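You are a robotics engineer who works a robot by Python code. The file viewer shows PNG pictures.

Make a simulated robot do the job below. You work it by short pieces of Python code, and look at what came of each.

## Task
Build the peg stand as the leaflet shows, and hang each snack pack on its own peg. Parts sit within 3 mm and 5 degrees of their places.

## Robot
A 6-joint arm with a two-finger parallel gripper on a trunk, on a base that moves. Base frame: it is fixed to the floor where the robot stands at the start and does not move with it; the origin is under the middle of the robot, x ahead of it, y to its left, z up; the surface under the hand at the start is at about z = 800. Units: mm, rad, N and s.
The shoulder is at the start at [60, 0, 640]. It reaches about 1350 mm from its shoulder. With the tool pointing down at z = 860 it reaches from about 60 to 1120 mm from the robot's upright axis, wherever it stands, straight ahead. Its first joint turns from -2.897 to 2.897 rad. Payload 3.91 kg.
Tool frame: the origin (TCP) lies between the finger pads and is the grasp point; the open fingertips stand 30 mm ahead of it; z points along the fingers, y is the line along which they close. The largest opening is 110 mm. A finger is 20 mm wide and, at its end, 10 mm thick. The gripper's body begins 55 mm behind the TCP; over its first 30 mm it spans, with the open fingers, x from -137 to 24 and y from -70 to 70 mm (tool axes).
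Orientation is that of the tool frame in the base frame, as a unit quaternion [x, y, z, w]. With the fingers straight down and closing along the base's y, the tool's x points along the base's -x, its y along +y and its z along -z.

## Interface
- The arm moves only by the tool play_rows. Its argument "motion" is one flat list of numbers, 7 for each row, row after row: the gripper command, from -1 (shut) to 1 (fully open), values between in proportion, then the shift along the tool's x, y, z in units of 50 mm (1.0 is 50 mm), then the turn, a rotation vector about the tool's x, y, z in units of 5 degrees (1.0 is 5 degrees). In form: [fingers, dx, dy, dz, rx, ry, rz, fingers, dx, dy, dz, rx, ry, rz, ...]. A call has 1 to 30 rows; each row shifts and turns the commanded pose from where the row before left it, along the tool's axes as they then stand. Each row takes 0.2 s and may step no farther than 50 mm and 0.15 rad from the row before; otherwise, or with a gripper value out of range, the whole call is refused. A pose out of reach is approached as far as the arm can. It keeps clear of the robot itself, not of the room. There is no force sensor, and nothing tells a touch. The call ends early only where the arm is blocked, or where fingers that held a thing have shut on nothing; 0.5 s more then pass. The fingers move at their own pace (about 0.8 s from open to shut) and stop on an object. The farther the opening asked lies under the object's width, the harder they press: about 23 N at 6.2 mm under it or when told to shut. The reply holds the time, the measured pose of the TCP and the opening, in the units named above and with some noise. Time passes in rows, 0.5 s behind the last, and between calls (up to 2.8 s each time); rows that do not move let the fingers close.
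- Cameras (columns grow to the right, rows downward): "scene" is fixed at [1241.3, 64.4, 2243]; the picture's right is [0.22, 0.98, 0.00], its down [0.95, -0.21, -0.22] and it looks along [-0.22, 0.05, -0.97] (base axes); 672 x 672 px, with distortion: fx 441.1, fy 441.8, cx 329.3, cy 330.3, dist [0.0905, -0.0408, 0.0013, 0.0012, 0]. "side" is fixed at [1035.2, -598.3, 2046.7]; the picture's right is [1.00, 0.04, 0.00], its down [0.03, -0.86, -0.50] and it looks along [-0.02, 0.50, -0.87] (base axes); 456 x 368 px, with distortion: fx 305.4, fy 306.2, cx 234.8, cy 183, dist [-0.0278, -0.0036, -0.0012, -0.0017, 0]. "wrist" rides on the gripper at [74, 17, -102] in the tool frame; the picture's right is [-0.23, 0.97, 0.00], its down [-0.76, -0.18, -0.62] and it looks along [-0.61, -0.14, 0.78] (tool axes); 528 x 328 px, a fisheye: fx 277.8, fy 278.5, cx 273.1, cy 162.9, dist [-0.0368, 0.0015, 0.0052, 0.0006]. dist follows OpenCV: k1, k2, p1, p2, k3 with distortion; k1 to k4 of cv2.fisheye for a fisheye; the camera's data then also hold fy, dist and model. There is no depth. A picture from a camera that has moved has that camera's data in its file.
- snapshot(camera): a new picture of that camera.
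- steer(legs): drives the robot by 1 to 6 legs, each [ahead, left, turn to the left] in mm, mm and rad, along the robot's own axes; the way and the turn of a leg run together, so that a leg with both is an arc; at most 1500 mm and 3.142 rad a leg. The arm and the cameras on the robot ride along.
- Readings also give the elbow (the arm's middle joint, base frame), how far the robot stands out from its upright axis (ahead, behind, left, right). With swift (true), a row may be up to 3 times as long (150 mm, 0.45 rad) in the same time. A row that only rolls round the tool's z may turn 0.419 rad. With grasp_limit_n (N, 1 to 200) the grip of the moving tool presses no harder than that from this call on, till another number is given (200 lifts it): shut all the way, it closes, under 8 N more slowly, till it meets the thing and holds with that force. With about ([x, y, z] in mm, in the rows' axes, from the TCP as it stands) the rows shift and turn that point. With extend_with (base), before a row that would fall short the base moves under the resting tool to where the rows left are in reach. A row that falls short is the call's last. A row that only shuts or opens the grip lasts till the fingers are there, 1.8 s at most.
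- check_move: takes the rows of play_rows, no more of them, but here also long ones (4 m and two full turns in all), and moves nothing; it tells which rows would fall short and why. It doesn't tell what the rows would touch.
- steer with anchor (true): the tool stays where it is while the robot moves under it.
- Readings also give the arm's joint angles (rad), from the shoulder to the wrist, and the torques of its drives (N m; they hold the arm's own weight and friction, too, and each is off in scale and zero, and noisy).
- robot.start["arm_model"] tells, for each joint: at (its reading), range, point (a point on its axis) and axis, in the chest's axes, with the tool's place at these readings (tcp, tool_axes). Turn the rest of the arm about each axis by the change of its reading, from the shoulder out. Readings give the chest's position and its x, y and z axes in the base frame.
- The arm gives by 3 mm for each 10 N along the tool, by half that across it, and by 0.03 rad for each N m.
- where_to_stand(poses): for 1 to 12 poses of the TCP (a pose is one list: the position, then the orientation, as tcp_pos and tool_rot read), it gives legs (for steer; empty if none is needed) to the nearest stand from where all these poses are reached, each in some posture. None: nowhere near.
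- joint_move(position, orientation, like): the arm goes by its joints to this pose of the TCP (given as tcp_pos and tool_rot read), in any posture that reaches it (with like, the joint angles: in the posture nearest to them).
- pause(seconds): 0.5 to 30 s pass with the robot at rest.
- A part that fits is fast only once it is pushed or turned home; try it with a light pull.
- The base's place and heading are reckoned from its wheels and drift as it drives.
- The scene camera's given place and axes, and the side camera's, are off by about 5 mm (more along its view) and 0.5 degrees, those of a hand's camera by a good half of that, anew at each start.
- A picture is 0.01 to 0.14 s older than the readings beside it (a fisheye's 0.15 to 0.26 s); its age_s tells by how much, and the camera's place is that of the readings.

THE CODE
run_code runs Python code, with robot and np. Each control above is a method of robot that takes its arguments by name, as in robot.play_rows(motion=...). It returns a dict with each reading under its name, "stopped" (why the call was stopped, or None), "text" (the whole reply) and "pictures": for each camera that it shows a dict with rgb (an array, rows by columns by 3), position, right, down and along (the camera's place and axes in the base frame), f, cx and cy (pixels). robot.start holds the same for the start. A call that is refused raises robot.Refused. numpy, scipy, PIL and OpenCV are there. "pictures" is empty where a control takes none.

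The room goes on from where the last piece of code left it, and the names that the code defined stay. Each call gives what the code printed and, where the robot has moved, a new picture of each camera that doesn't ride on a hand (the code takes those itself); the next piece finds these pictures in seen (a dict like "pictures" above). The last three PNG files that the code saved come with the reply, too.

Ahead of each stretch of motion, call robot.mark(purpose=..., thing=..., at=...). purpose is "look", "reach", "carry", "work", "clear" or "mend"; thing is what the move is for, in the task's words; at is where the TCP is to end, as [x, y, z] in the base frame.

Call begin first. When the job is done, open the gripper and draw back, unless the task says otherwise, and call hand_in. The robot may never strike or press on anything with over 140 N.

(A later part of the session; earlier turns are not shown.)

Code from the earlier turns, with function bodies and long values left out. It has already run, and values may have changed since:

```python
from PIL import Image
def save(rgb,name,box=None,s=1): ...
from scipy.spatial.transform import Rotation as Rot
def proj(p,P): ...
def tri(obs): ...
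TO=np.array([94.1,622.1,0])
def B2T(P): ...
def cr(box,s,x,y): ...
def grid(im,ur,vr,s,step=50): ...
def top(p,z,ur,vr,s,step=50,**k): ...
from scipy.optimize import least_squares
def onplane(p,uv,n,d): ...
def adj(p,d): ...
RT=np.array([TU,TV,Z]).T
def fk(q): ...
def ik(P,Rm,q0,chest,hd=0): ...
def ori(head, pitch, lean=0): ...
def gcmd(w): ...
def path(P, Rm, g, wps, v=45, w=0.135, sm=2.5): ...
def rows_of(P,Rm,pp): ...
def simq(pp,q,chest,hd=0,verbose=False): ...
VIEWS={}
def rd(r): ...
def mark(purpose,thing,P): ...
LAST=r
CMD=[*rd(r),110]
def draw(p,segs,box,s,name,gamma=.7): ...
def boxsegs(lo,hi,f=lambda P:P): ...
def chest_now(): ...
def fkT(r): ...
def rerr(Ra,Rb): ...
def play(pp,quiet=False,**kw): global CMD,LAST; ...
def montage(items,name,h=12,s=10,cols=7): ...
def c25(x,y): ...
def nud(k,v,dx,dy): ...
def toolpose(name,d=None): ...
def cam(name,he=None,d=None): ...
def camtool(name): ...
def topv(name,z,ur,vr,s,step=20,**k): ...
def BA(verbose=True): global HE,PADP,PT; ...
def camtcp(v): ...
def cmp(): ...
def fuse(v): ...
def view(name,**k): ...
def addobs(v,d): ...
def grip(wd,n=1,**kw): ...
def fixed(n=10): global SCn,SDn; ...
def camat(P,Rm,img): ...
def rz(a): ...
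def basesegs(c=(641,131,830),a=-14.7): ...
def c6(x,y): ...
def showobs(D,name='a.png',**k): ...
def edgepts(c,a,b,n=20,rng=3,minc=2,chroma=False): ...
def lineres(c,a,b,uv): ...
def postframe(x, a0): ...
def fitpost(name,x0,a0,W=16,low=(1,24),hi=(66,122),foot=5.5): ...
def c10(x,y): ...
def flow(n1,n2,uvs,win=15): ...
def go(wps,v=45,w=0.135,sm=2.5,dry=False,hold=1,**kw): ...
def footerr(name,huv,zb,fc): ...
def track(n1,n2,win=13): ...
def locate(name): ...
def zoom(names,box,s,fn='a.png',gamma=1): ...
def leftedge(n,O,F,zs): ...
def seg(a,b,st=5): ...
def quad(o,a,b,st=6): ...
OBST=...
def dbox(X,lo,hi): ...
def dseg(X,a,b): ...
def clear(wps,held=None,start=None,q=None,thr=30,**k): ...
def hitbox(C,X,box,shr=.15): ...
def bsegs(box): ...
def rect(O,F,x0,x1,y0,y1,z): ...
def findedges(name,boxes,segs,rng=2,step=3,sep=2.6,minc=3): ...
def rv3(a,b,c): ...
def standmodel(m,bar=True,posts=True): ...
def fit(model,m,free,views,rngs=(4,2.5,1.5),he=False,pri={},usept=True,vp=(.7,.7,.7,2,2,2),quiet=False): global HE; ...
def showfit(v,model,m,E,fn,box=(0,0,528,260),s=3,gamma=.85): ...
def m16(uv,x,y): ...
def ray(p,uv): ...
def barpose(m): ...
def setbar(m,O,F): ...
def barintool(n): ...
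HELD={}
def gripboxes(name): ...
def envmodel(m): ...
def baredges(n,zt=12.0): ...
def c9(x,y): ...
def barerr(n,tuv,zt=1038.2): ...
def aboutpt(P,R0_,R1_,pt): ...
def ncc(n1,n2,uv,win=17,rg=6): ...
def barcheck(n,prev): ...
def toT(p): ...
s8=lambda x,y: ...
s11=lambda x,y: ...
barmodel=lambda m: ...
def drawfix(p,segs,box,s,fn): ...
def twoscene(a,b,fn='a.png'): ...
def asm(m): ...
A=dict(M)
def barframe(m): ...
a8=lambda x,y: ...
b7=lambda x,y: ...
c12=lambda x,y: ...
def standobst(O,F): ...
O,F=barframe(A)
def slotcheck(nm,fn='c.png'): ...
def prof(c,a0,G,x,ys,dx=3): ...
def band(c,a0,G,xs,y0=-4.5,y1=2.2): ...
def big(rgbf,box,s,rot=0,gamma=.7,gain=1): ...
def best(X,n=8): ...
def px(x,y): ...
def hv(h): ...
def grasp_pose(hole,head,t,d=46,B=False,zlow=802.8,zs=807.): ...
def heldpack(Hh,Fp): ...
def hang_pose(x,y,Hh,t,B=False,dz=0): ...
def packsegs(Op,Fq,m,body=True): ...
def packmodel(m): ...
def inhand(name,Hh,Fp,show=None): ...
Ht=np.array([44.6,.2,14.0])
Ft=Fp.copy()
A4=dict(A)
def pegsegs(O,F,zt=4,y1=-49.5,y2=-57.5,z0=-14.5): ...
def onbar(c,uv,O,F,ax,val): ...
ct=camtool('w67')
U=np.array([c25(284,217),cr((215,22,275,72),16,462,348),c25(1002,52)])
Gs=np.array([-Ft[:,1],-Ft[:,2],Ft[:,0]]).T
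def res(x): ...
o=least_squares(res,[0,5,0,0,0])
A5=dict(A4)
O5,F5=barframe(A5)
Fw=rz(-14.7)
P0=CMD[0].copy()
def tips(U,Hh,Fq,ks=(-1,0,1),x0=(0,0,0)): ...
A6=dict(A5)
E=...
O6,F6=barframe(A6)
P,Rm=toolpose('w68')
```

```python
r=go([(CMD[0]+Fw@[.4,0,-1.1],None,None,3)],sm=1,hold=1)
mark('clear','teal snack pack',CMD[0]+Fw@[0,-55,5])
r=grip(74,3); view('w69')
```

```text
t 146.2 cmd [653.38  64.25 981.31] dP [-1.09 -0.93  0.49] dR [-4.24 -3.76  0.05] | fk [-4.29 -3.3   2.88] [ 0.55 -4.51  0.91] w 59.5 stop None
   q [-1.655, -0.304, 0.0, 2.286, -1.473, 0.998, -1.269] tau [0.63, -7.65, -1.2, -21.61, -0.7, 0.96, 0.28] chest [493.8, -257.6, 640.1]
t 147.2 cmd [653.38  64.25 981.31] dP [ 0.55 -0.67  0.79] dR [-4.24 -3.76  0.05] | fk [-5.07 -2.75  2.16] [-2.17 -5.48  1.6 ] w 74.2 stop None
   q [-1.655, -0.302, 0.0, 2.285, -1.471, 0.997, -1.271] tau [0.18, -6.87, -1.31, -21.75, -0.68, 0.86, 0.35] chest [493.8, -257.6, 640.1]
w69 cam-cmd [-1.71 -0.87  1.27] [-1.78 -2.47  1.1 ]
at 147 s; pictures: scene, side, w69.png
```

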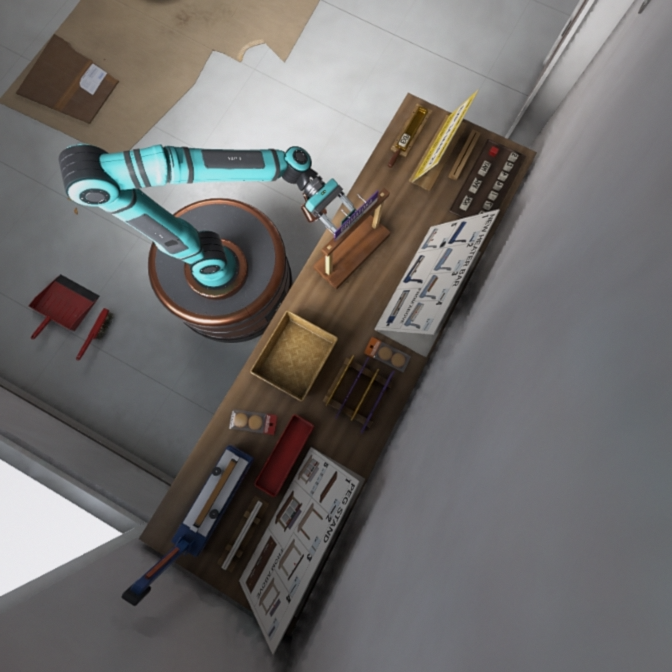

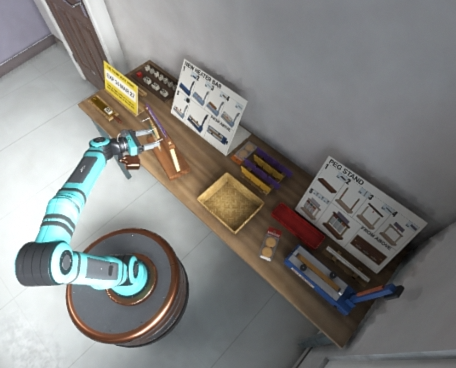

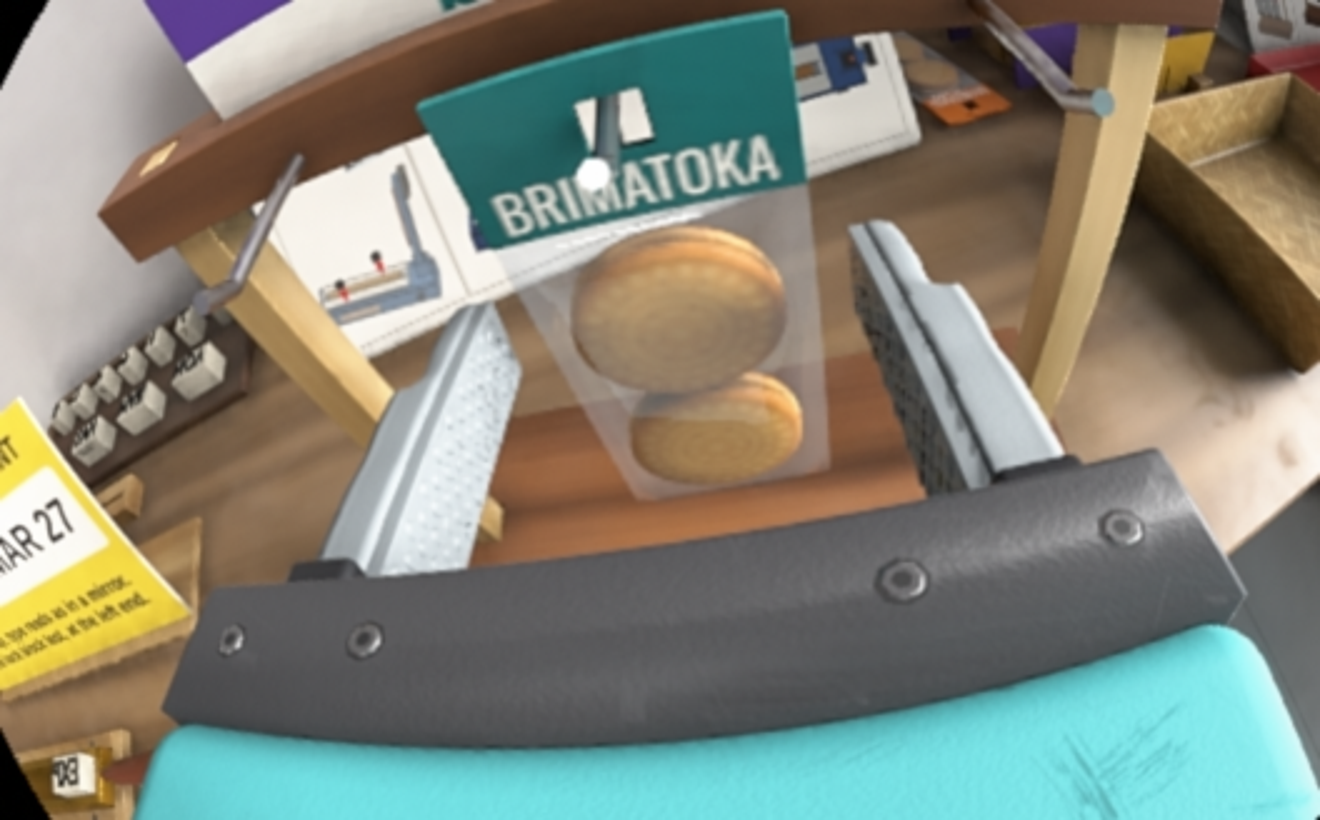

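```python
tips(np.array([c25(204,300),c25(593,173),c25(1102,102)]),Ht,Ft); inhand('w69',Ht,Ft)
fixed(8)
ur,vr=(840,1030),(290,500)
a=top(SCn,806,ur,vr,3.5,20); b=topv('w46',806,ur,vr,3.5,20)
Image.fromarray(np.hstack([np.array(a),np.array(b)])).save('a.png')
a=topv('w9',806,ur,vr,3.5,20); b=topv('w1',806,ur,vr,3.5,20)
Image.fromarray(np.hstack([np.array(a),np.array(b)])).save('b.png')
big(SCn['rgbf'],(315,300,455,440),7,0,.8,1.4).save('c.png')
```

```text
[  0.31 -25.88   8.39] [ 0.08 -0.33] [ 0.02  0.06 -0.01 -0.09 -0.    0.04  0.03 -0.12]
w69 hole [45.1   0.65 14.11] tilt 16.886092943919696 yaw 0.23573573882395027 roll 0.8833970838268191 res 0.32838146743464175
at 147 s; pictures: a.png, b.png, c.png
```

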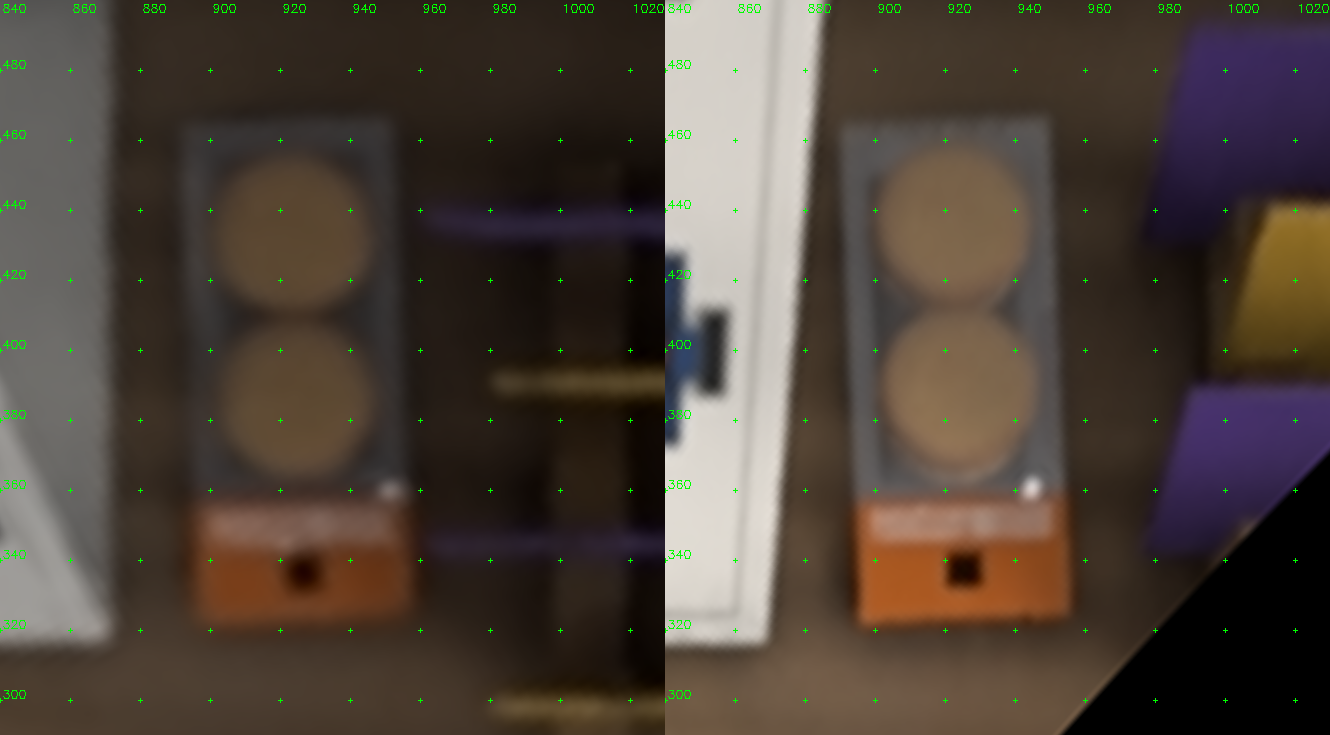

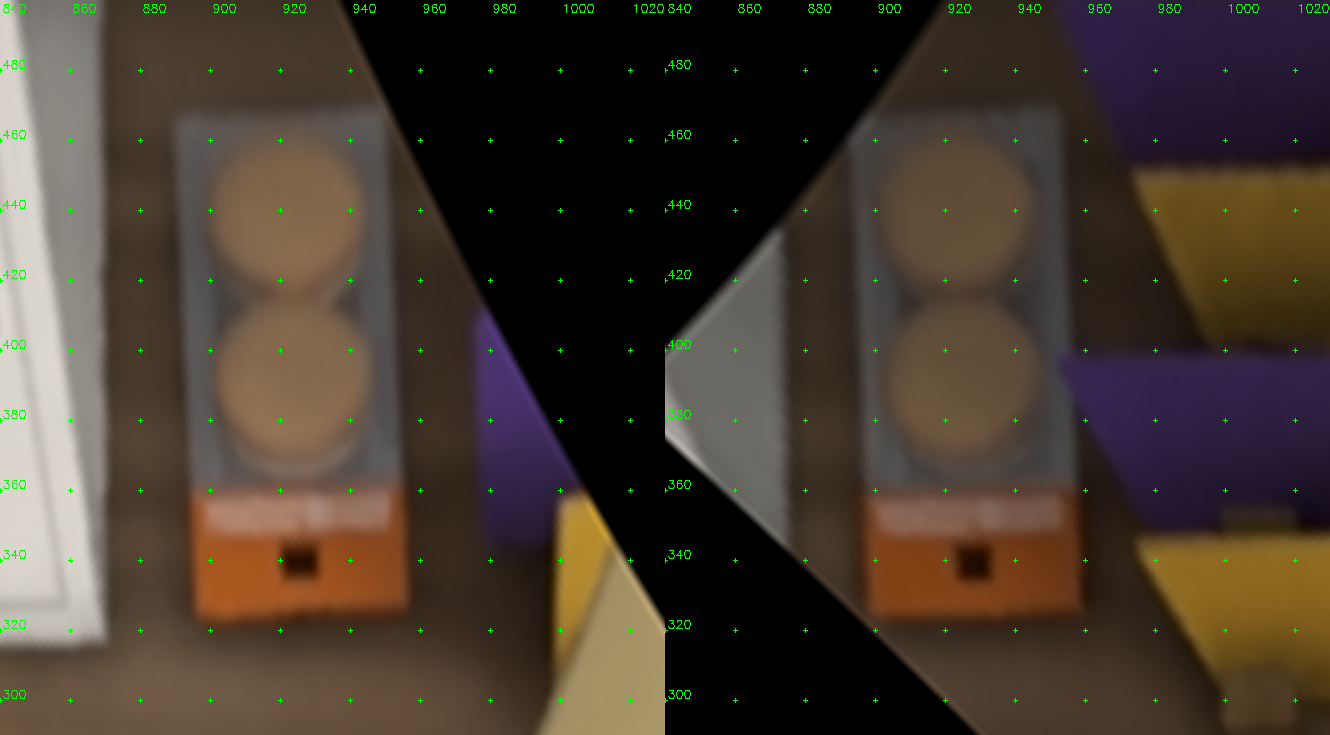

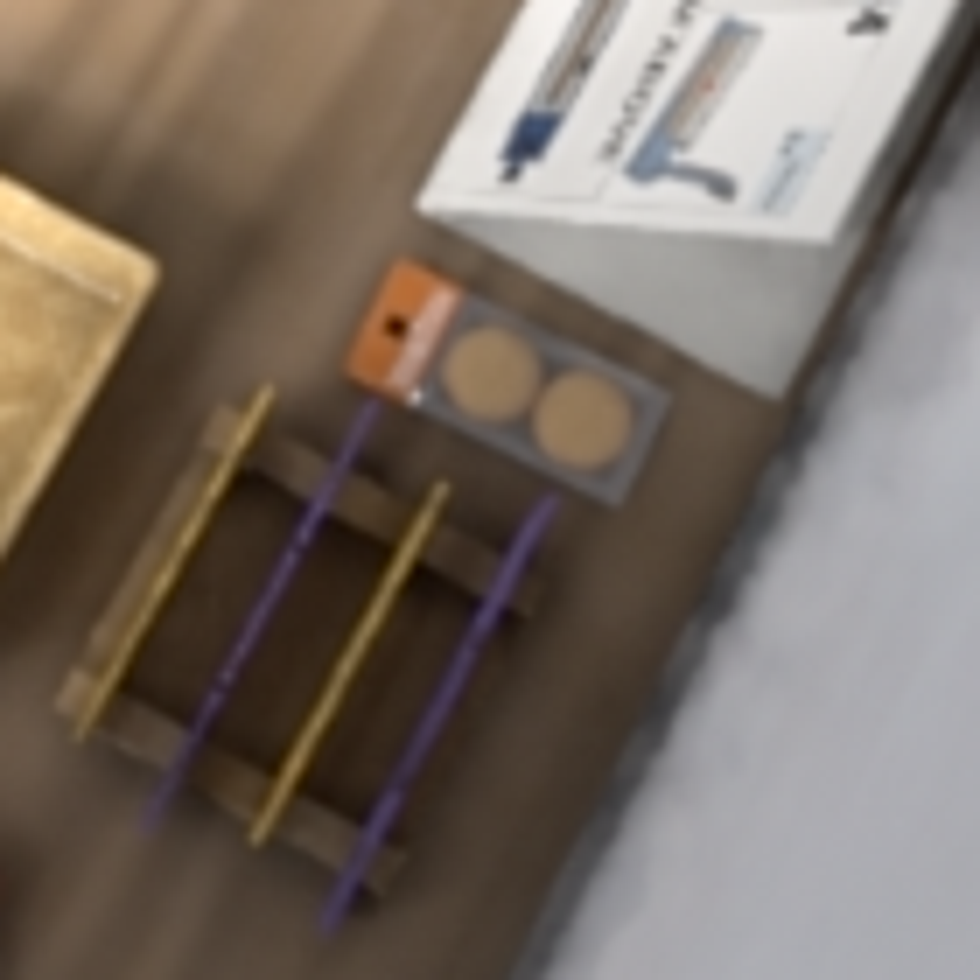

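```python
sc=toT(SCn)
def tri2(L,z=806): return tri([(c,proj(c,np.array([*p,z],float))) for c,p in L])
print(tri2([(sc,(962,345)),(cam('w46'),(990,390)),(cam('w9'),(976,411)),(cam('w1'),(952,398))]))
print(tri2([(sc,(961,438)),(cam('w46'),(992,494))]))
print(tri2([(sc,(980,391)),(cam('w46'),(1013,442)),(cam('w1'),(973,451))]))
print(tri2([(sc,(980,298)),(cam('w9'),(1000,357)),(cam('w1'),(974,346))]))
print(tri2([(sc,(926.5,336.5)),(cam('w46'),(925.5,337.5)),(cam('w9'),(925.5,339.5)),(cam('w1'),(928,339.5))]))
X=OBST['leaf2'][0]; print(X.min(0),X.max(0),len(X),OBST['leaf2'][1])
OBST['div']=(np.vstack([quad(np.array([u,v,801.]),np.array([150.,0,0]),np.array([0,0,60.])) for u,v in[(977,344),(977,434),(996,391),(996,298)]]),1.5)
OBST['leafedge']=(seg(np.array([871,316,801.]),np.array([871,469.5,1060.]),2),1)
OBST['teal']=(quad(O+F@[-30,-31,-4],F@[60,0,0],np.array([0,0,-142.])),1)
P0=CMD[0].copy()
for d,t in[(40,25),(34,22),(34,25),(30,22)]:
    Pg,Rg,Hh,Fp=grasp_pose(np.array([926,337.5]),-87.8,t,d=d,zlow=801.3,zs=805.8)
    w1=[(P0+Fw@[0,-55,5],None,74,25),(np.array([790,-5,1010.]),ori(40,45),74),(np.array([900,130,1020.]),ori(-25,5),70),(Pg-Rg[:,2]*150+[8,0,0],Rg,68),(Pg-Rg[:,2]*60,Rg,68),(Pg,Rg,68,12)]
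    print(d,t,Pg,Hh); q,s=clear(w1)
```

```text
(array([970.28, 346.5 , 857.08]), [array([ 0.6, -0.1]), array([-0.9, -0.6]), array([ 1.2, -0.1]), array([ 0.3, -1.2])])
(array([970.19, 434.81, 857.53]), [array([ 0.1, -0.1]), array([-0. , -0.3])])
(array([989.22, 390.22, 858.2 ]), [array([0.2, 0.2]), array([-0.6, -0.5]), array([-0. , -1.2])])
(array([989.89, 300.4 , 859.38]), [array([0.1, 0.3]), array([ 0.8, -0.5]), array([ 0.5, -1. ])])
(array([926.52, 337.68, 806.8 ]), [array([0.3, 0.1]), array([-0.6, -0.3]), array([ 0.8, -0.2]), array([ 0.2, -1.2])])
[448. 317. 802.] [ 869.  474. 1062.] 3500 0
40 25 [924.95 364.93 832.72] [36.25 -0.   12.79]
rows 37 err 0.0000 end [-0.77  0.2   1.82  0.07  0.69 -0.15] maxstep [0.07 0.04 0.04 0.11 0.07 0.12] margin [1.12 1.07 0.26 1.39 0.52 1.51]
   clear: {'fing/teal': (5.3, 0), 'fing/pegs': (15.1, 7), 'fing/postB': (10.5, 12), 'fing/bar': (0.0, 12), 'body/pegs': (17.3, 10), 'body/bar': (14.9, 12), 'body/card': (10.9, 13), 'body/postB': (18.7, 12), 'box/pegs': (0.1, 13), 'brk/postB': (14.0, 14), 'box/bar': (0.0, 15), 'brk/bar': (9.9, 14), 'wrist/card': (23.0, 14), 'box/teal': (4.0, 14), 'box/postB': (17.8, 15), 'box/card': (-1.5, 15), 'brk/card': (27.3, 14), 'fing/leaf2': (12.1, 31), 'fing/div': (5.0, 30), 'fing/leafedge': (9.2, 31), 'box/leaf2': (23.1, 31), 'box/leafedge': (20.2, 31), 'fing/table': (1.2, 36), 'body/leaf2': (11.9, 36), 'body/leafedge': (6.8, 36), 'body/div': (18.0, 36)}
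34 22 [925.11 360.55 832.86] [31.52 -0.   16.45]
rows 37 err 0.0000 end [-0.77  0.2   1.8   0.06  0.75 -0.14] maxstep [0.07 0.03 0.04 0.11 0.07 0.12] margin [1.12 1.07 0.26 1.39 0.52 1.51]
   clear: {'fing/teal': (5.3, 0), 'fing/pegs': (15.3, 7), 'fing/postB': (10.3, 12), 'fing/bar': (0.0, 12), 'body/pegs': (17.0, 10), 'body/bar': (14.8, 12), 'body/card': (9.7, 13), 'body/postB': (18.5, 13), 'box/pegs': (0.1, 13), 'brk/postB': (14.3, 14), 'box/bar': (0.0, 15), 'brk/bar': (9.9, 14), 'wrist/card': (22.9, 14), 'box/teal': (3.1, 14), 'box/postB': (18.0, 15), 'box/card': (-1.5, 15), 'brk/card': (27.0, 15), 'fing/leaf2': (12.2, 31), 'fing/div': (5.1, 30), 'box/leafedge': (20.2, 36), 'fing/leafedge': (9.3, 36), 'box/leaf2': (23.1, 31), 'body/leaf2': (13.0, 36), 'fing/table': (0.7, 36), 'body/leafedge': (7.9, 36), 'body/div': (20.3, 36)}
34 25 [925.18 358.93 832.72] [30.81  0.   15.33]
rows 37 err 0.0000 end [-0.77  0.19  1.83  0.07  0.69 -0.16] maxstep [0.07 0.04 0.04 0.11 0.07 0.12] margin [1.12 1.07 0.26 1.39 0.52 1.51]
   clear: {'fing/teal': (5.3, 0), 'fing/pegs': (15.1, 7), 'fing/postB': (10.5, 12), 'fing/bar': (0.0, 12), 'body/pegs': (17.3, 10), 'body/bar': (14.9, 12), 'body/card': (10.9, 13), 'body/postB': (18.7, 12), 'box/pegs': (0.1, 13), 'brk/postB': (14.0, 14), 'box/bar': (0.0, 15), 'brk/bar': (9.9, 14), 'wrist/card': (23.0, 14), 'box/teal': (4.0, 14), 'box/postB': (17.8, 15), 'box/card': (-1.5, 15), 'brk/card': (27.3, 14), 'fing/div': (5.0, 30), 'fing/leafedge': (9.4, 36), 'box/leaf2': (23.3, 36), 'fing/leaf2': (12.3, 36), 'box/leafedge': (20.3, 31), 'fing/table': (0.7, 36), 'body/leafedge': (11.9, 36), 'body/leaf2': (17.3, 36), 'cam/basket': (27.7, 36), 'body/div': (20.5, 36)}
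30 22 [925.27 356.55 832.86] [27.82 -0.   17.95]
rows 37 err 0.0000 end [-0.77  0.2   1.81  0.06  0.75 -0.14] maxstep [0.07 0.03 0.04 0.11 0.07 0.12] margin [1.12 1.07 0.26 1.39 0.52 1.51]
   clear: {'fing/teal': (5.3, 0), 'fing/pegs': (15.3, 7), 'fing/postB': (10.3, 12), 'fing/bar': (0.0, 12), 'body/pegs': (17.0, 10), 'body/bar': (14.8, 12), 'body/card': (9.7, 13), 'body/postB': (18.5, 13), 'box/pegs': (0.1, 13), 'brk/postB': (14.3, 14), 'box/bar': (0.0, 15), 'brk/bar': (9.9, 14), 'wrist/card': (22.9, 14), 'box/teal': (3.1, 14), 'box/postB': (18.0, 15), 'box/card': (-1.5, 15), 'brk/card': (27.0, 15), 'fing/div': (5.1, 30), 'fing/leafedge': (9.4, 36), 'box/leaf2': (23.2, 36), 'fing/leaf2': (12.4, 36), 'box/leafedge': (20.2, 31), 'fing/table': (1.0, 36), 'body/leafedge': (11.3, 36), 'body/leaf2': (16.7, 36), 'body/div': (21.8, 36)}
at 147 s; pictures: none, as the robot has not moved
```

```python
ct=camtool('w69')
for nm,p in[('tip in',(850,228)),('tip out',(888,224)),('tip out2',(905,240)),('step in',(930,285)),('step out',(962,285)),('up',(1000,355)),('up2',(1030,385)),('root',(1062,455)),('Ltip',(492,305)),('Ltipo',(458,312)),('Lstep',(395,392)),('Lroot',(322,560))]:
    print(nm,onplane(ct,c25(*p),np.array([1.,0,0]),10))
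for nm,p in[('railL',(215,590)),('railR',(1160,450)),('railL2',(165,710)),('railR2',(1245,595))]:
    print(nm,onplane(ct,c25(*p),np.array([0,0,1.]),-55),[np.round(onplane(ct,c25(*p),np.array([1.,0,0]),x),1) for x in(18,21,24)])
P,Rm=toolpose('w69'); segs=[]
for lo,hi in[((-24,-57,-120),(24,57,-55)),((-137,-27,-113),(-90,27,-70))]: segs+=[(a,b,(255,0,0)) for a,b in bsegs((P,Rm,lo,hi))]
draw(toT(SCn),segs,(285,160,375,250),10,'a.png',.9); draw(toT(SDn),segs,(95,115,165,185),12,'b.png',.9); big(SCn['rgbf'],(285,160,375,250),10,0,.9).save('c.png')
```

```text
tip in [10.   38.69 28.95]
tip out [10.   46.47 28.03]
tip out2 [10.   47.75 19.98]
step in [10.   47.2   2.26]
step out [10.   52.57  0.64]
up [ 10.    51.49 -19.9 ]
up2 [ 10.    53.2  -27.62]
root [ 10.    52.08 -41.61]
Ltip [ 10.   -37.06  27.24]
Ltipo [ 10.   -45.55  27.98]
Lstep [ 10.   -51.82   1.41]
Lroot [ 10.   -51.07 -39.88]
railL [ 22.   -56.13 -55.  ] [array([ 18. , -62.2, -51.6]), array([ 21. , -57.6, -54.1]), array([ 24. , -53.1, -56.7])]
railR [ 22.03  56.37 -55.  ] [array([ 18. ,  59.6, -51.5]), array([ 21. ,  57.2, -54.1]), array([ 24. ,  54.8, -56.7])]
railL2 [ -17.86 -116.04  -55.  ] [array([ 18., -62., -72.]), array([ 21. , -57.5, -73.4]), array([ 24. , -52.9, -74.8])]
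railR2 [-17.96  87.96 -55.  ] [array([ 18. ,  59.6, -72. ]), array([ 21. ,  57.2, -73.4]), array([ 24. ,  54.8, -74.8])]
at 147 s; pictures: a.png, b.png, c.png
```

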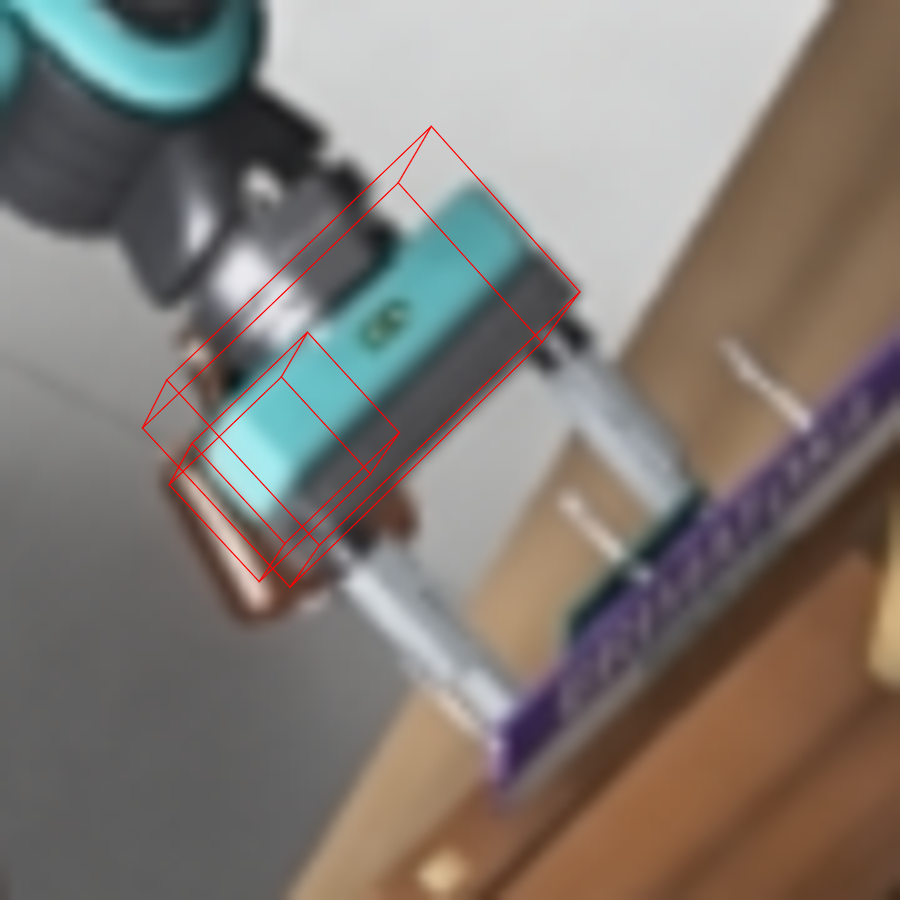

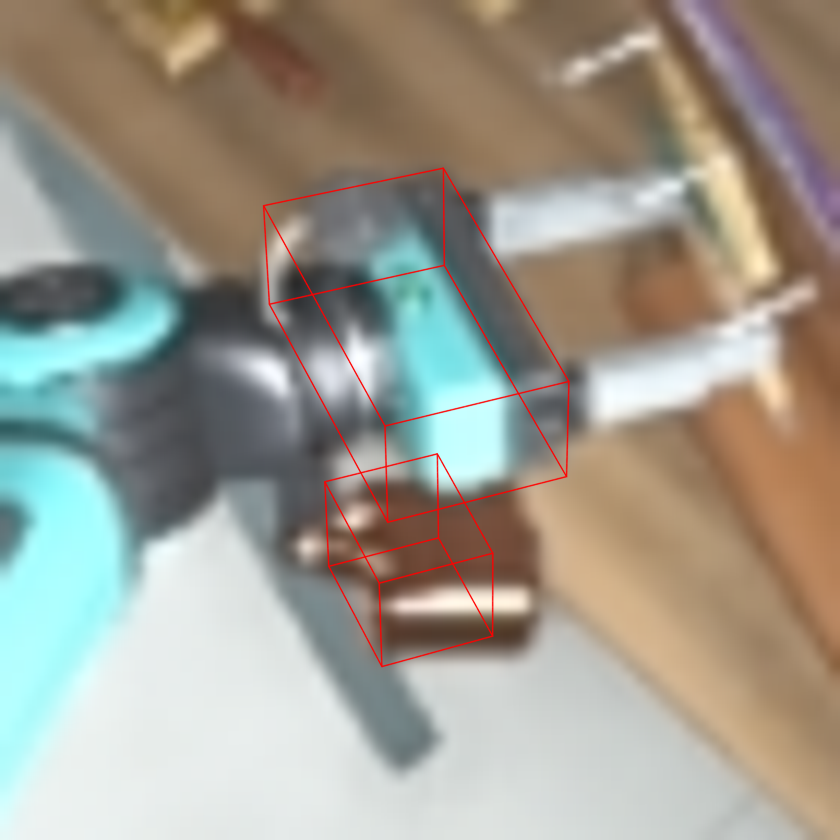

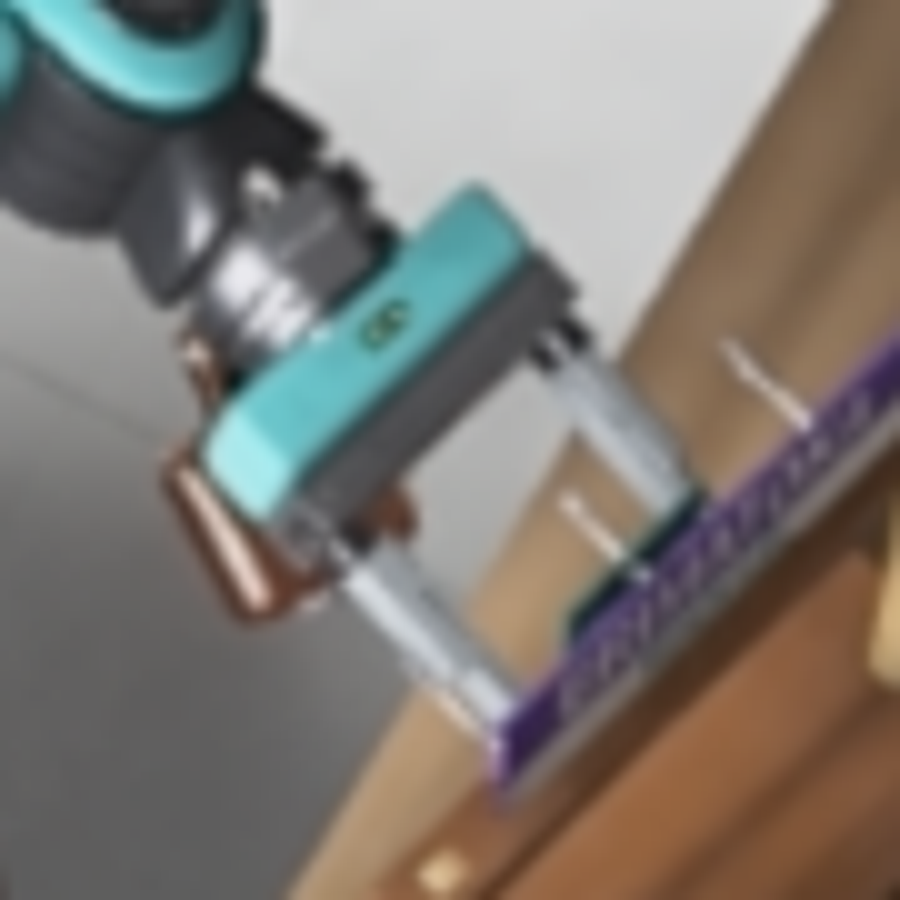

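```python
OBST['div']=(np.vstack([quad(np.array([u,v,801.]),np.array([60.,0,0]),np.array([0,0,57.]),2) for u,v in[(970.2,346.5),(970.2,434.8),(989.2,390.2),(989.9,300.4)]]+[quad(np.array([1030,v,801.]),np.array([130.,0,0]),np.array([0,0,57.])) for v in(300,346,390,435)]),1.2)
OBST['leafbase']=(seg(np.array([871,316,803.]),np.array([871,490,803.]),2),0)
def parts(Xt,g):
    g_=g/2; Xa=Xt.copy(); Xa[:,1]=np.abs(Xa[:,1])
    return {'body':dbox(Xt,(-23,-57,-108),(23,57,-55)),'box':dbox(Xt,(-137,-38,-135),(-75,38,-56)),'brk':dbox(Xt,(-80,-15,-140),(-23,15,-90)),'cam':np.linalg.norm(Xt-[72,18,-102],axis=1)-24,
       'fing':np.minimum(dbox(Xa,(-10,g_,1),(10,g_+10,30)),dbox(Xa,(-11,g_,-55),(11,g_+15,1)))}
def clear(wps,held=None,start=None,q=None,thr=30,**k):
    pp=path(*(start or CMD),wps,**k); q=np.array(LAST['joint angles']) if q is None else q; ch,hd=chest_now(); best={}
    qe=simq(pp,q,ch,hd)
    for i,(P,Rm,g) in enumerate(pp):
        q,_=ik(TO+RT@P,RT@Rm,q,ch,hd); J=B2T(ch+fk(q)[2])
        for nme,(X,rad) in OBST.items():
            Xt=(X-P)@Rm; D=parts(Xt,60 if held is not None else g)
            D.update({'flange':dseg(X,P-120*Rm[:,2],J[5])-36,'wrist':np.linalg.norm(X-J[5],axis=1)-62,'fore':dseg(X,J[4],J[5])-43,'elb':dseg(X,J[3],J[4])-55,'upper':dseg(X,J[1],J[3])-55})
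            if held is not None: D['held']=np.min([dbox((Xt-o_)@F_,lo,hi) for o_,F_,lo,hi in held],0)
            for kk,d in D.items():
                m=d.min()-rad
                if m<best.get((kk,nme),(thr,))[0]: best[(kk,nme)]=(round(m,1),i)
    print('   clear:',{a+'/'+b:(float(v[0]),v[1]) for (a,b),v in best.items()}); return qe,list(pp[-1])
ho=np.array([926.4,337.6]); out=[]
for t in(17,21,25,28):
  for yaw in(0,4,8):
    for sh in(0,3,6):
      b=None
      for d in range(36,60,2):
        Gc=ho-d*hv(-87.8)[:2]+[sh,0]; Pg,Rg,Hh,Fp=grasp_pose(Gc+d*hv(-87.8+yaw)[:2],-87.8+yaw,t,d=d,zlow=801.3,zs=805.8); g=60/np.cos(np.radians(yaw))+20*np.tan(np.radians(yaw))+2*sh+6
        cl=[min(v.min() for gg in(g,60) for v in parts((OBST[k][0]-Pg)@Rg,gg).values())-OBST[k][1] for k in('div','leafedge')]
        if b is None or min(cl)>min(b[1]): b=(d,np.round(cl,1),round(g))
      print(t,yaw,sh,b)
```

```text
17 0 0 (36, array([ 0.1, -0. ]), 66)
17 0 3 (36, array([-0.,  0.]), 72)
17 0 6 (42, array([5.6, 2. ]), 78)
17 4 0 (36, array([2.9, 3.1]), 68)
17 4 3 (36, array([2.6, 3.4]), 74)
17 4 6 (38, array([4.2, 3.4]), 80)
17 8 0 (38, array([7.6, 4.1]), 69)
17 8 3 (36, array([5.2, 5.5]), 75)
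17 8 6 (36, array([4.5, 5.6]), 81)
21 0 0 (42, array([1.6, 0.3]), 66)
21 0 3 (42, array([1.5, 0.4]), 72)
21 0 6 (44, array([3.2, 2.1]), 78)
21 4 0 (42, array([4.4, 3.5]), 68)
21 4 3 (42, array([4.1, 3.8]), 74)
21 4 6 (42, array([3.8, 5.2]), 80)
21 8 0 (44, array([8.8, 3.9]), 69)
21 8 3 (42, array([6.5, 6.2]), 75)
21 8 6 (40, array([3.3, 6.2]), 81)
25 0 0 (46, array([0.9, 2.2]), 66)
25 0 3 (46, array([0.8, 2.3]), 72)
25 0 6 (48, array([2.5, 2.5]), 78)
25 4 0 (48, array([5.4, 3.6]), 68)
25 4 3 (48, array([5.1, 4. ]), 74)
25 4 6 (46, array([3. , 6.2]), 80)
25 8 0 (50, array([9.7, 4.8]), 69)
25 8 3 (48, array([7.4, 7. ]), 75)
25 8 6 (44, array([2.2, 6.8]), 81)
28 0 0 (50, array([1.1, 2.5]), 66)
28 0 3 (50, array([1. , 2.6]), 72)
28 0 6 (52, array([2.6, 2.7]), 78)
28 4 0 (52, array([5.5, 4.1]), 68)
28 4 3 (52, array([5.2, 4.5]), 74)
28 4 6 (50, array([2.7, 6.5]), 80)
28 8 0 (52, array([7.9, 5.8]), 69)
28 8 3 (52, array([7. , 7.5]), 75)
28 8 6 (46, array([1.7, 7.2]), 81)
at 147 s; pictures: none, as the robot has not moved
```

```python
def slerp(R0,R1,s): return R0@Rot.from_rotvec(Rot.from_matrix(R0.T@R1).as_rotvec()*s).as_matrix()
d,t,yaw,sh=42,21,9,1
Gc=ho-d*hv(-87.8)[:2]+[sh,0]; Pg,Rg,Hh,Fp=grasp_pose(Gc+d*hv(-87.8+yaw)[:2],-87.8+yaw,t,d=d,zlow=801.3,zs=805.8); print(Pg,Hh,Rg[:,2])
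R0=CMD[1].copy(); P0=CMD[0].copy(); print(np.degrees(Rot.from_matrix(R0.T@Rg).as_rotvec()))
w0=[(P0+Fw@[0,-60,5],None,74,25)]
q,s=clear(w0)
w1=[(np.array([760,-45,1000.]),slerp(R0,Rg,.25),74),(np.array([930,10,1020.]),slerp(R0,Rg,.58),72),(np.array([965,170,1010.]),slerp(R0,Rg,.9),71),(Pg-Rg[:,2]*130+[6,-10,0],Rg,71,35),(Pg-Rg[:,2]*68+[0,0,0],Rg,71,25)]
q,s=clear(w1,start=s,q=q,thr=45)
clear([(Pg,Rg,71,12)],start=s,q=q)
```

```text
[927.81 369.37 832.89] [39.21 -0.   13.97] [-0.07  0.35 -0.93]
[-70.32 -26.66 144.18]
rows 5 err 0.0000 end [-1.79 -0.36  2.32 -1.42  1.12 -1.27] maxstep [0.05 0.02 0.01 0.02 0.05 0.01] margin [1.08 1.11 0.25 1.39 0.89 1.73]
   clear: {'fing/teal': (5.3, 0)}
rows 29 err 0.0000 end [-0.74  0.16  1.74  0.13  0.9  -0.36] maxstep [0.11 0.06 0.04 0.09 0.04 0.07] margin [1.08 0.93 0.24 1.45 0.74 1.73]
   clear: {'fing/pegs': (31.7, 4), 'box/pegs': (23.8, 11), 'box/postB': (14.4, 14), 'box/bar': (2.9, 14), 'box/card': (30.4, 15), 'box/leaf2': (6.0, 28), 'fing/div': (9.1, 28), 'box/leafedge': (3.2, 28), 'fing/leafedge': (12.1, 28), 'fing/leaf2': (16.2, 28)}
rows 9 err 0.0000 end [-0.75  0.23  1.77  0.14  0.8  -0.36] maxstep [0.   0.01 0.01 0.   0.02 0.  ] margin [2.11 1.62 0.79 2.72 1.11 2.64]
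   clear: {'box/leaf2': (6.0, 8), 'fing/leaf2': (9.4, 4), 'fing/div': (7.4, 4), 'box/leafedge': (3.2, 7), 'fing/leafedge': (6.8, 8), 'fing/table': (0.4, 8), 'body/leafedge': (7.7, 8), 'fing/leafbase': (9.9, 8), 'body/leaf2': (13.1, 8), 'cam/basket': (24.5, 8), 'body/div': (17.9, 8)}
at 147 s; pictures: none, as the robot has not moved
```

```python
sc,sd=toT(SCn),toT(SDn); P,Rm=toolpose('w69'); bs=(285,160,0,0); bd=(95,115,0,0)
for a,b in[((176,476),(388,604)),((260,603),(528,600)),((250,622),(525,655)),((166,475),(385,655)),((297,470),(503,385)),((228,405),(418,405)),((350,572),(590,400))]:
    X,e=tri([(sc,cr(bs,10,*a)),(sd,cr(bd,12,*b))]); print((X-P)@Rm,e)
for a in[(415,520),(408,485),(250,624),(163,475)]:
    print(a,[np.round((onplane(sc,cr(bs,10,*a),Rm[:,0],Rm[:,0]@P+x)-P)@Rm) for x in(-90,-110,-130)])
big(SDn['rgbf'],(95,115,165,185),12,0,.7).save('b.png')
```

```text
[ -94.63   35.54 -110.91] [array([-0.1, -0.7]), array([0.4, 0.2])]
[-102.73   42.7   -62.54] [array([-0.,  0.]), array([-0., -0.])]
[-138.38   38.78  -62.22] [array([-0. ,  0.1]), array([-0.1, -0.1])]
[-126.31   29.87 -113.77] [array([0. , 0.4]), array([-0.3, -0.1])]
[ 17.64  44.87 -74.71] [array([0. , 0.4]), array([-0.3, -0.1])]
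[  17.22   45.69 -103.57] [array([-0. , -0.2]), array([0.1, 0. ])]
[  3.5   49.04 -43.74] [array([-0. ,  0.1]), array([-0.1, -0.1])]
(415, 520) [array([-90., -11., -46.]), array([-110.,  -18.,  -47.]), array([-130.,  -25.,  -48.])]
(408, 485) [array([-90., -17., -56.]), array([-110.,  -24.,  -57.]), array([-130.,  -32.,  -58.])]
(250, 624) [array([-90.,  54., -59.]), array([-110.,   48.,  -60.]), array([-130.,   42.,  -62.])]
(163, 475) [array([ -90.,   41., -112.]), array([-110.,   35., -114.]), array([-130.,   29., -116.])]
at 147 s; pictures: b.png
```

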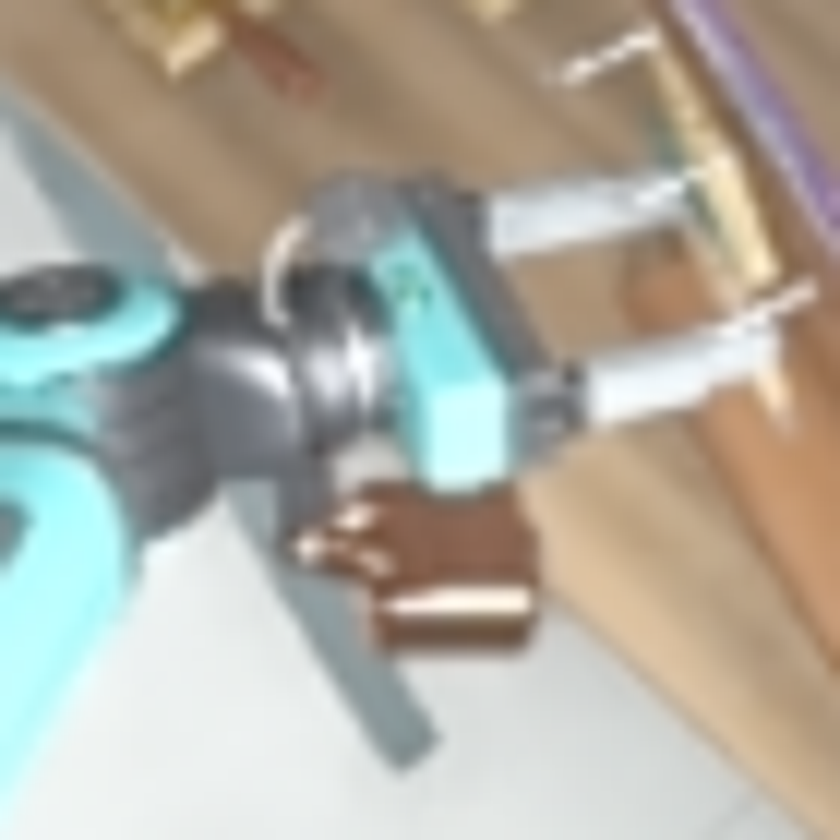

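```python
big(SDn['rgbf'],(200,80,300,200),8,0,.9).save('a.png')
ims=[]
for k in['w9','w1','w2','w20','w21','w22','w23','w24','w25','w26']:
    if k not in VIEWS: continue
    c=cam(k); X=np.array([871,440,880.]); uv=proj(c,X); print(k,np.round(c['position']),np.round(uv))
big(VIEWS['w9']['rgbf'],(0,0,220,160),5,0,.9).save('b.png')
big(SCn['rgbf'],(230,420,390,660),4.5,0,.8,1.3).save('c.png')
```

```text
w9 [ 934.   26. 1121.] [84. 20.]
w1 [1097.   31. 1178.] [557.  49.]
w2 [1427.  -34. 1122.] [417. 245.]
w20 [746.   2. 967.] [271. -65.]
w21 [746.   1. 962.] [270. -67.]
w22 [746.   3. 965.] [269. -68.]
w23 [748.   4. 962.] [267. -69.]
w24 [457. 204. 974.] [ 991. -342.]
w25 [456. 227. 894.] [1198. -162.]
w26 [456. 228. 867.] [1246. -109.]
at 147 s; pictures: a.png, b.png, c.png
```

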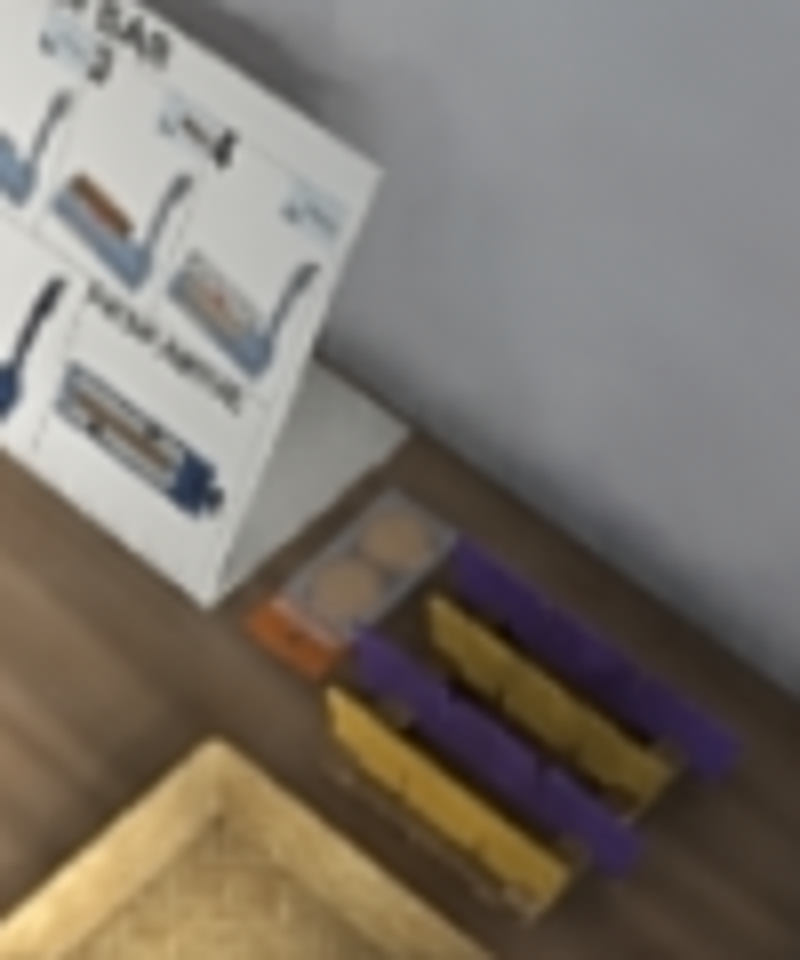

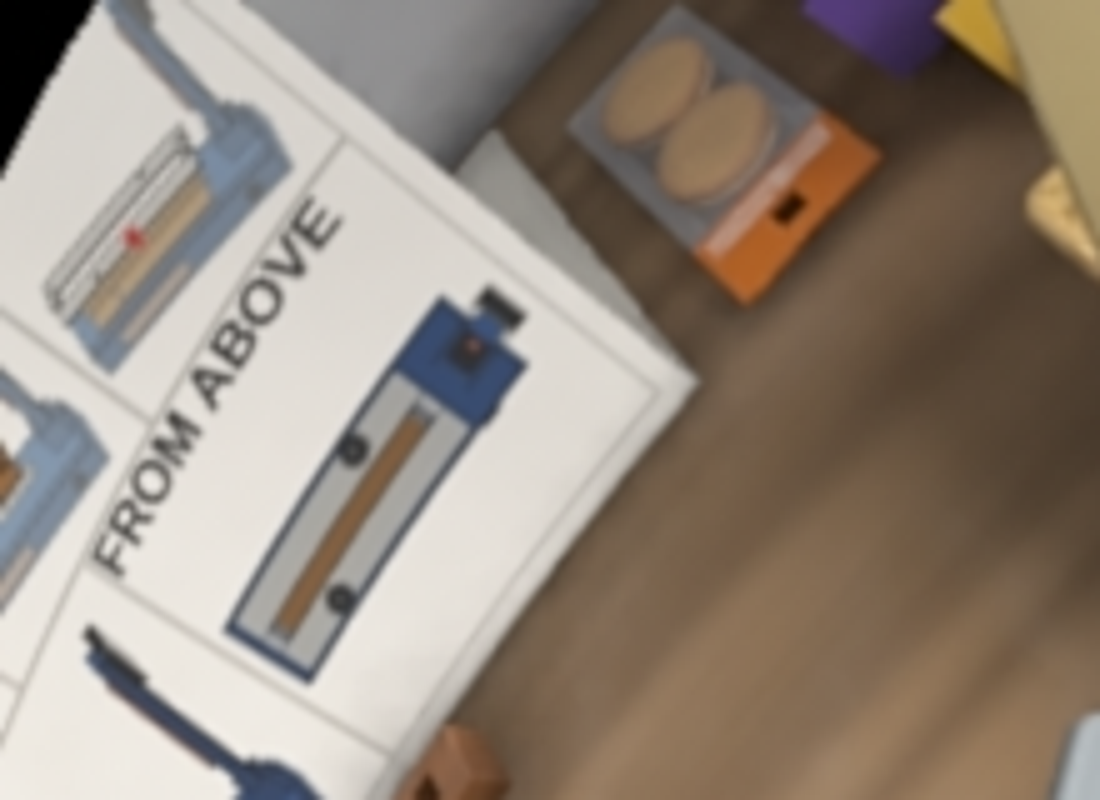

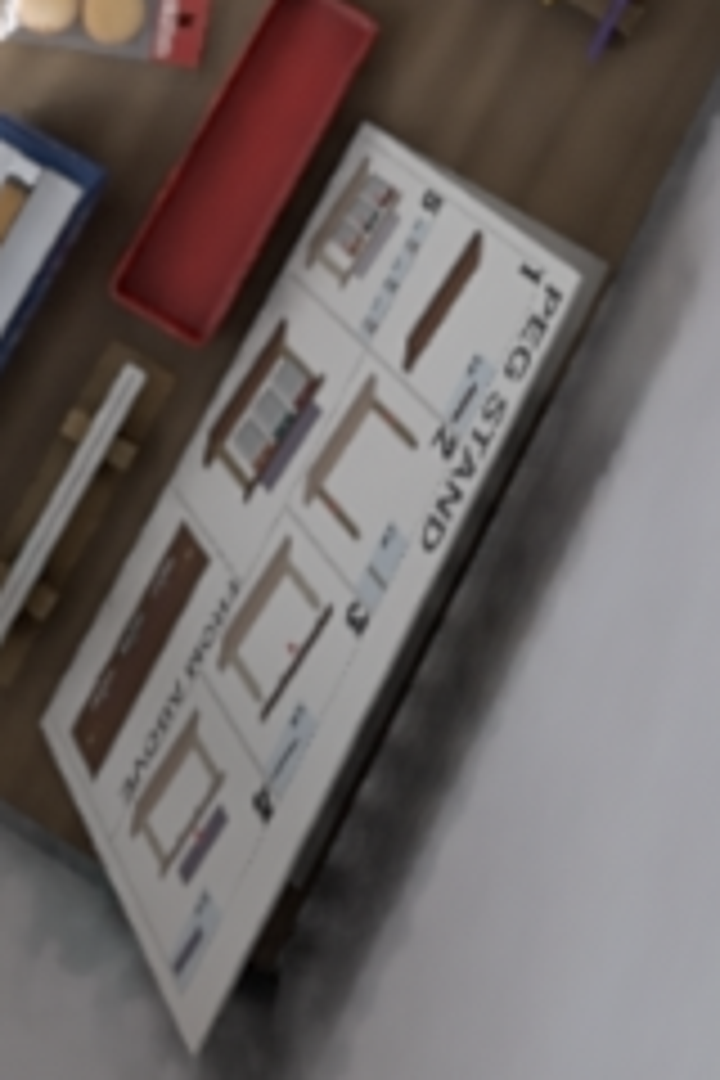

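```python
Rbx=Rot.from_euler('x',-9,degrees=True).as_matrix()
def parts(Xt,g):
    g_=g/2; Xa=Xt.copy(); Xa[:,1]=np.abs(Xa[:,1])
    return {'body':dbox(Xt,(-23,-57,-108),(23,57,-55)),'box':dbox((Xt-[0,6,-82])@Rbx,(-138,-35,-30),(-86,35,29)),'brk':dbox(Xt,(-90,-18,-140),(-23,18,-95)),'cam':np.linalg.norm(Xt-[72,18,-102],axis=1)-24,
       'fing':np.minimum(dbox(Xa,(-10,g_,1),(10,g_+10,30)),dbox(Xa,(-11,g_,-55),(11,g_+15,1)))}
print(Rbx@[0,35,29]+[0,6,-82],Rbx@[0,35,-30]+[0,6,-82],Rbx@[0,-35,29]+[0,6,-82])
draw(sc,[(a,b,(0,255,0)) for a,b in bsegs((P+Rm@[0,6,-82],Rm@Rbx,(-138,-35,-30),(-86,35,29)))],(285,160,375,250),8,'a.png',.9)
for d,t,yaw,sh in[(42,21,9,1),(42,21,8,2.5),(40,19,9,2)]:
    Gc=ho-d*hv(-87.8)[:2]+[sh,0]; Pg,Rg,Hh,Fp=grasp_pose(Gc+d*hv(-87.8+yaw)[:2],-87.8+yaw,t,d=d,zlow=801.3,zs=805.8); g=60/np.cos(np.radians(yaw))+20*np.tan(np.radians(yaw))+2*sh+5.5; print(d,t,yaw,sh,g,Pg)
    q,s=clear(w0)
    w1=[(np.array([760,-55,1000.]),slerp(R0,Rg,.18),74),(np.array([960,-30,1020.]),slerp(R0,Rg,.5),g),(np.array([985,170,1010.]),slerp(R0,Rg,.9),g),(Pg+[35,-45,120],Rg,g,35),(Pg+[18,-12,68],Rg,g,25)]
    q,s=clear(w1,start=s,q=q,thr=40)
    clear([(Pg+[9,-5,30],Rg,g,12),(Pg+[1,-1,10],Rg,g,12),(Pg,Rg,g,8)],start=s,q=q,thr=15)
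```

```text
[  0.    45.11 -58.83] [   0.     35.88 -117.11] [  0.   -24.03 -47.88]
42 21 9 1 71.4155963537709 [927.81 369.37 832.89]
rows 5 err 0.0000 end [-1.79 -0.36  2.32 -1.42  1.12 -1.27] maxstep [0.05 0.02 0.01 0.02 0.05 0.01] margin [1.08 1.11 0.25 1.39 0.89 1.73]
   clear: {'fing/teal': (5.3, 0)}
rows 29 err 0.0000 end [-0.73  0.18  1.71  0.14  0.91 -0.38] maxstep [0.13 0.06 0.05 0.1  0.05 0.06] margin [1.08 0.85 0.2  1.45 0.76 1.73]
   clear: {'box/bar': (21.8, 15), 'box/postB': (35.4, 14), 'box/leaf2': (14.5, 28), 'box/leafedge': (12.5, 28), 'fing/leaf2': (28.2, 28), 'fing/div': (17.6, 28), 'fing/leafedge': (25.5, 28)}
rows 9 err 0.0000 end [-0.75  0.23  1.77  0.14  0.8  -0.36] maxstep [0.01 0.01 0.01 0.   0.02 0.  ] margin [2.11 1.64 0.79 2.72 1.09 2.62]
   clear: {'box/leaf2': (9.8, 6), 'box/leafedge': (7.9, 6), 'fing/div': (6.0, 2), 'fing/leafedge': (6.6, 8), 'fing/leaf2': (9.2, 8), 'fing/table': (0.4, 8), 'body/leafedge': (7.7, 8), 'fing/leafbase': (9.7, 8), 'body/leaf2': (13.1, 8)}
42 21 8 2.5 73.90047104516492 [929.13 369.33 832.89]
rows 5 err 0.0000 end [-1.79 -0.36  2.32 -1.42  1.12 -1.27] maxstep [0.05 0.02 0.01 0.02 0.05 0.01] margin [1.08 1.11 0.25 1.39 0.89 1.73]
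   clear: {'fing/teal': (5.3, 0)}
rows 29 err 0.0000 end [-0.73  0.18  1.71  0.13  0.91 -0.36] maxstep [0.13 0.06 0.05 0.11 0.05 0.06] margin [1.08 0.85 0.2  1.45 0.76 1.73]
   clear: {'box/bar': (21.6, 15), 'box/postB': (35.4, 14), 'box/leaf2': (17.4, 28), 'box/leafedge': (15.4, 28), 'fing/leaf2': (28.6, 28), 'fing/div': (17.8, 28), 'fing/leafedge': (25.8, 28)}
rows 9 err 0.0000 end [-0.75  0.23  1.77  0.13  0.79 -0.34] maxstep [0.01 0.01 0.01 0.   0.02 0.  ] margin [2.11 1.64 0.79 2.73 1.1  2.65]
   clear: {'fing/div': (3.1, 2), 'box/leafedge': (10.1, 6), 'fing/leafedge': (6.5, 8), 'box/leaf2': (12.0, 6), 'fing/leaf2': (9.1, 8), 'fing/table': (0.9, 8), 'body/leafedge': (7.2, 8), 'fing/leafbase': (9.9, 8), 'body/leaf2': (12.6, 8)}
40 19 9 2 73.4155963537709 [928.68 368.41 832.92]
rows 5 err 0.0000 end [-1.79 -0.36  2.32 -1.42  1.12 -1.27] maxstep [0.05 0.02 0.01 0.02 0.05 0.01] margin [1.08 1.11 0.25 1.39 0.89 1.73]
   clear: {'fing/teal': (5.3, 0)}
rows 29 err 0.0000 end [-0.73  0.19  1.69  0.12  0.95 -0.37] maxstep [0.13 0.06 0.05 0.11 0.05 0.06] margin [1.08 0.85 0.2  1.45 0.75 1.73]
   clear: {'box/bar': (20.8, 15), 'box/postB': (34.6, 14), 'box/leaf2': (15.7, 28), 'box/leafedge': (13.7, 28), 'fing/leaf2': (28.1, 28), 'fing/div': (17.6, 28), 'fing/leafedge': (25.5, 28)}
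rows 9 err 0.0000 end [-0.76  0.23  1.76  0.12  0.84 -0.35] maxstep [0.01 0.01 0.01 0.   0.02 0.  ] margin [2.11 1.65 0.81 2.74 1.05 2.64]
   clear: {'box/leafedge': (9.0, 6), 'fing/div': (4.4, 2), 'box/leaf2': (10.9, 6), 'fing/leafedge': (6.2, 8), 'fing/leaf2': (8.9, 8), 'fing/table': (0.9, 8), 'body/leafedge': (6.9, 8), 'fing/leafbase': (9.4, 8), 'body/leaf2': (12.3, 8)}
at 147 s; pictures: a.png
```

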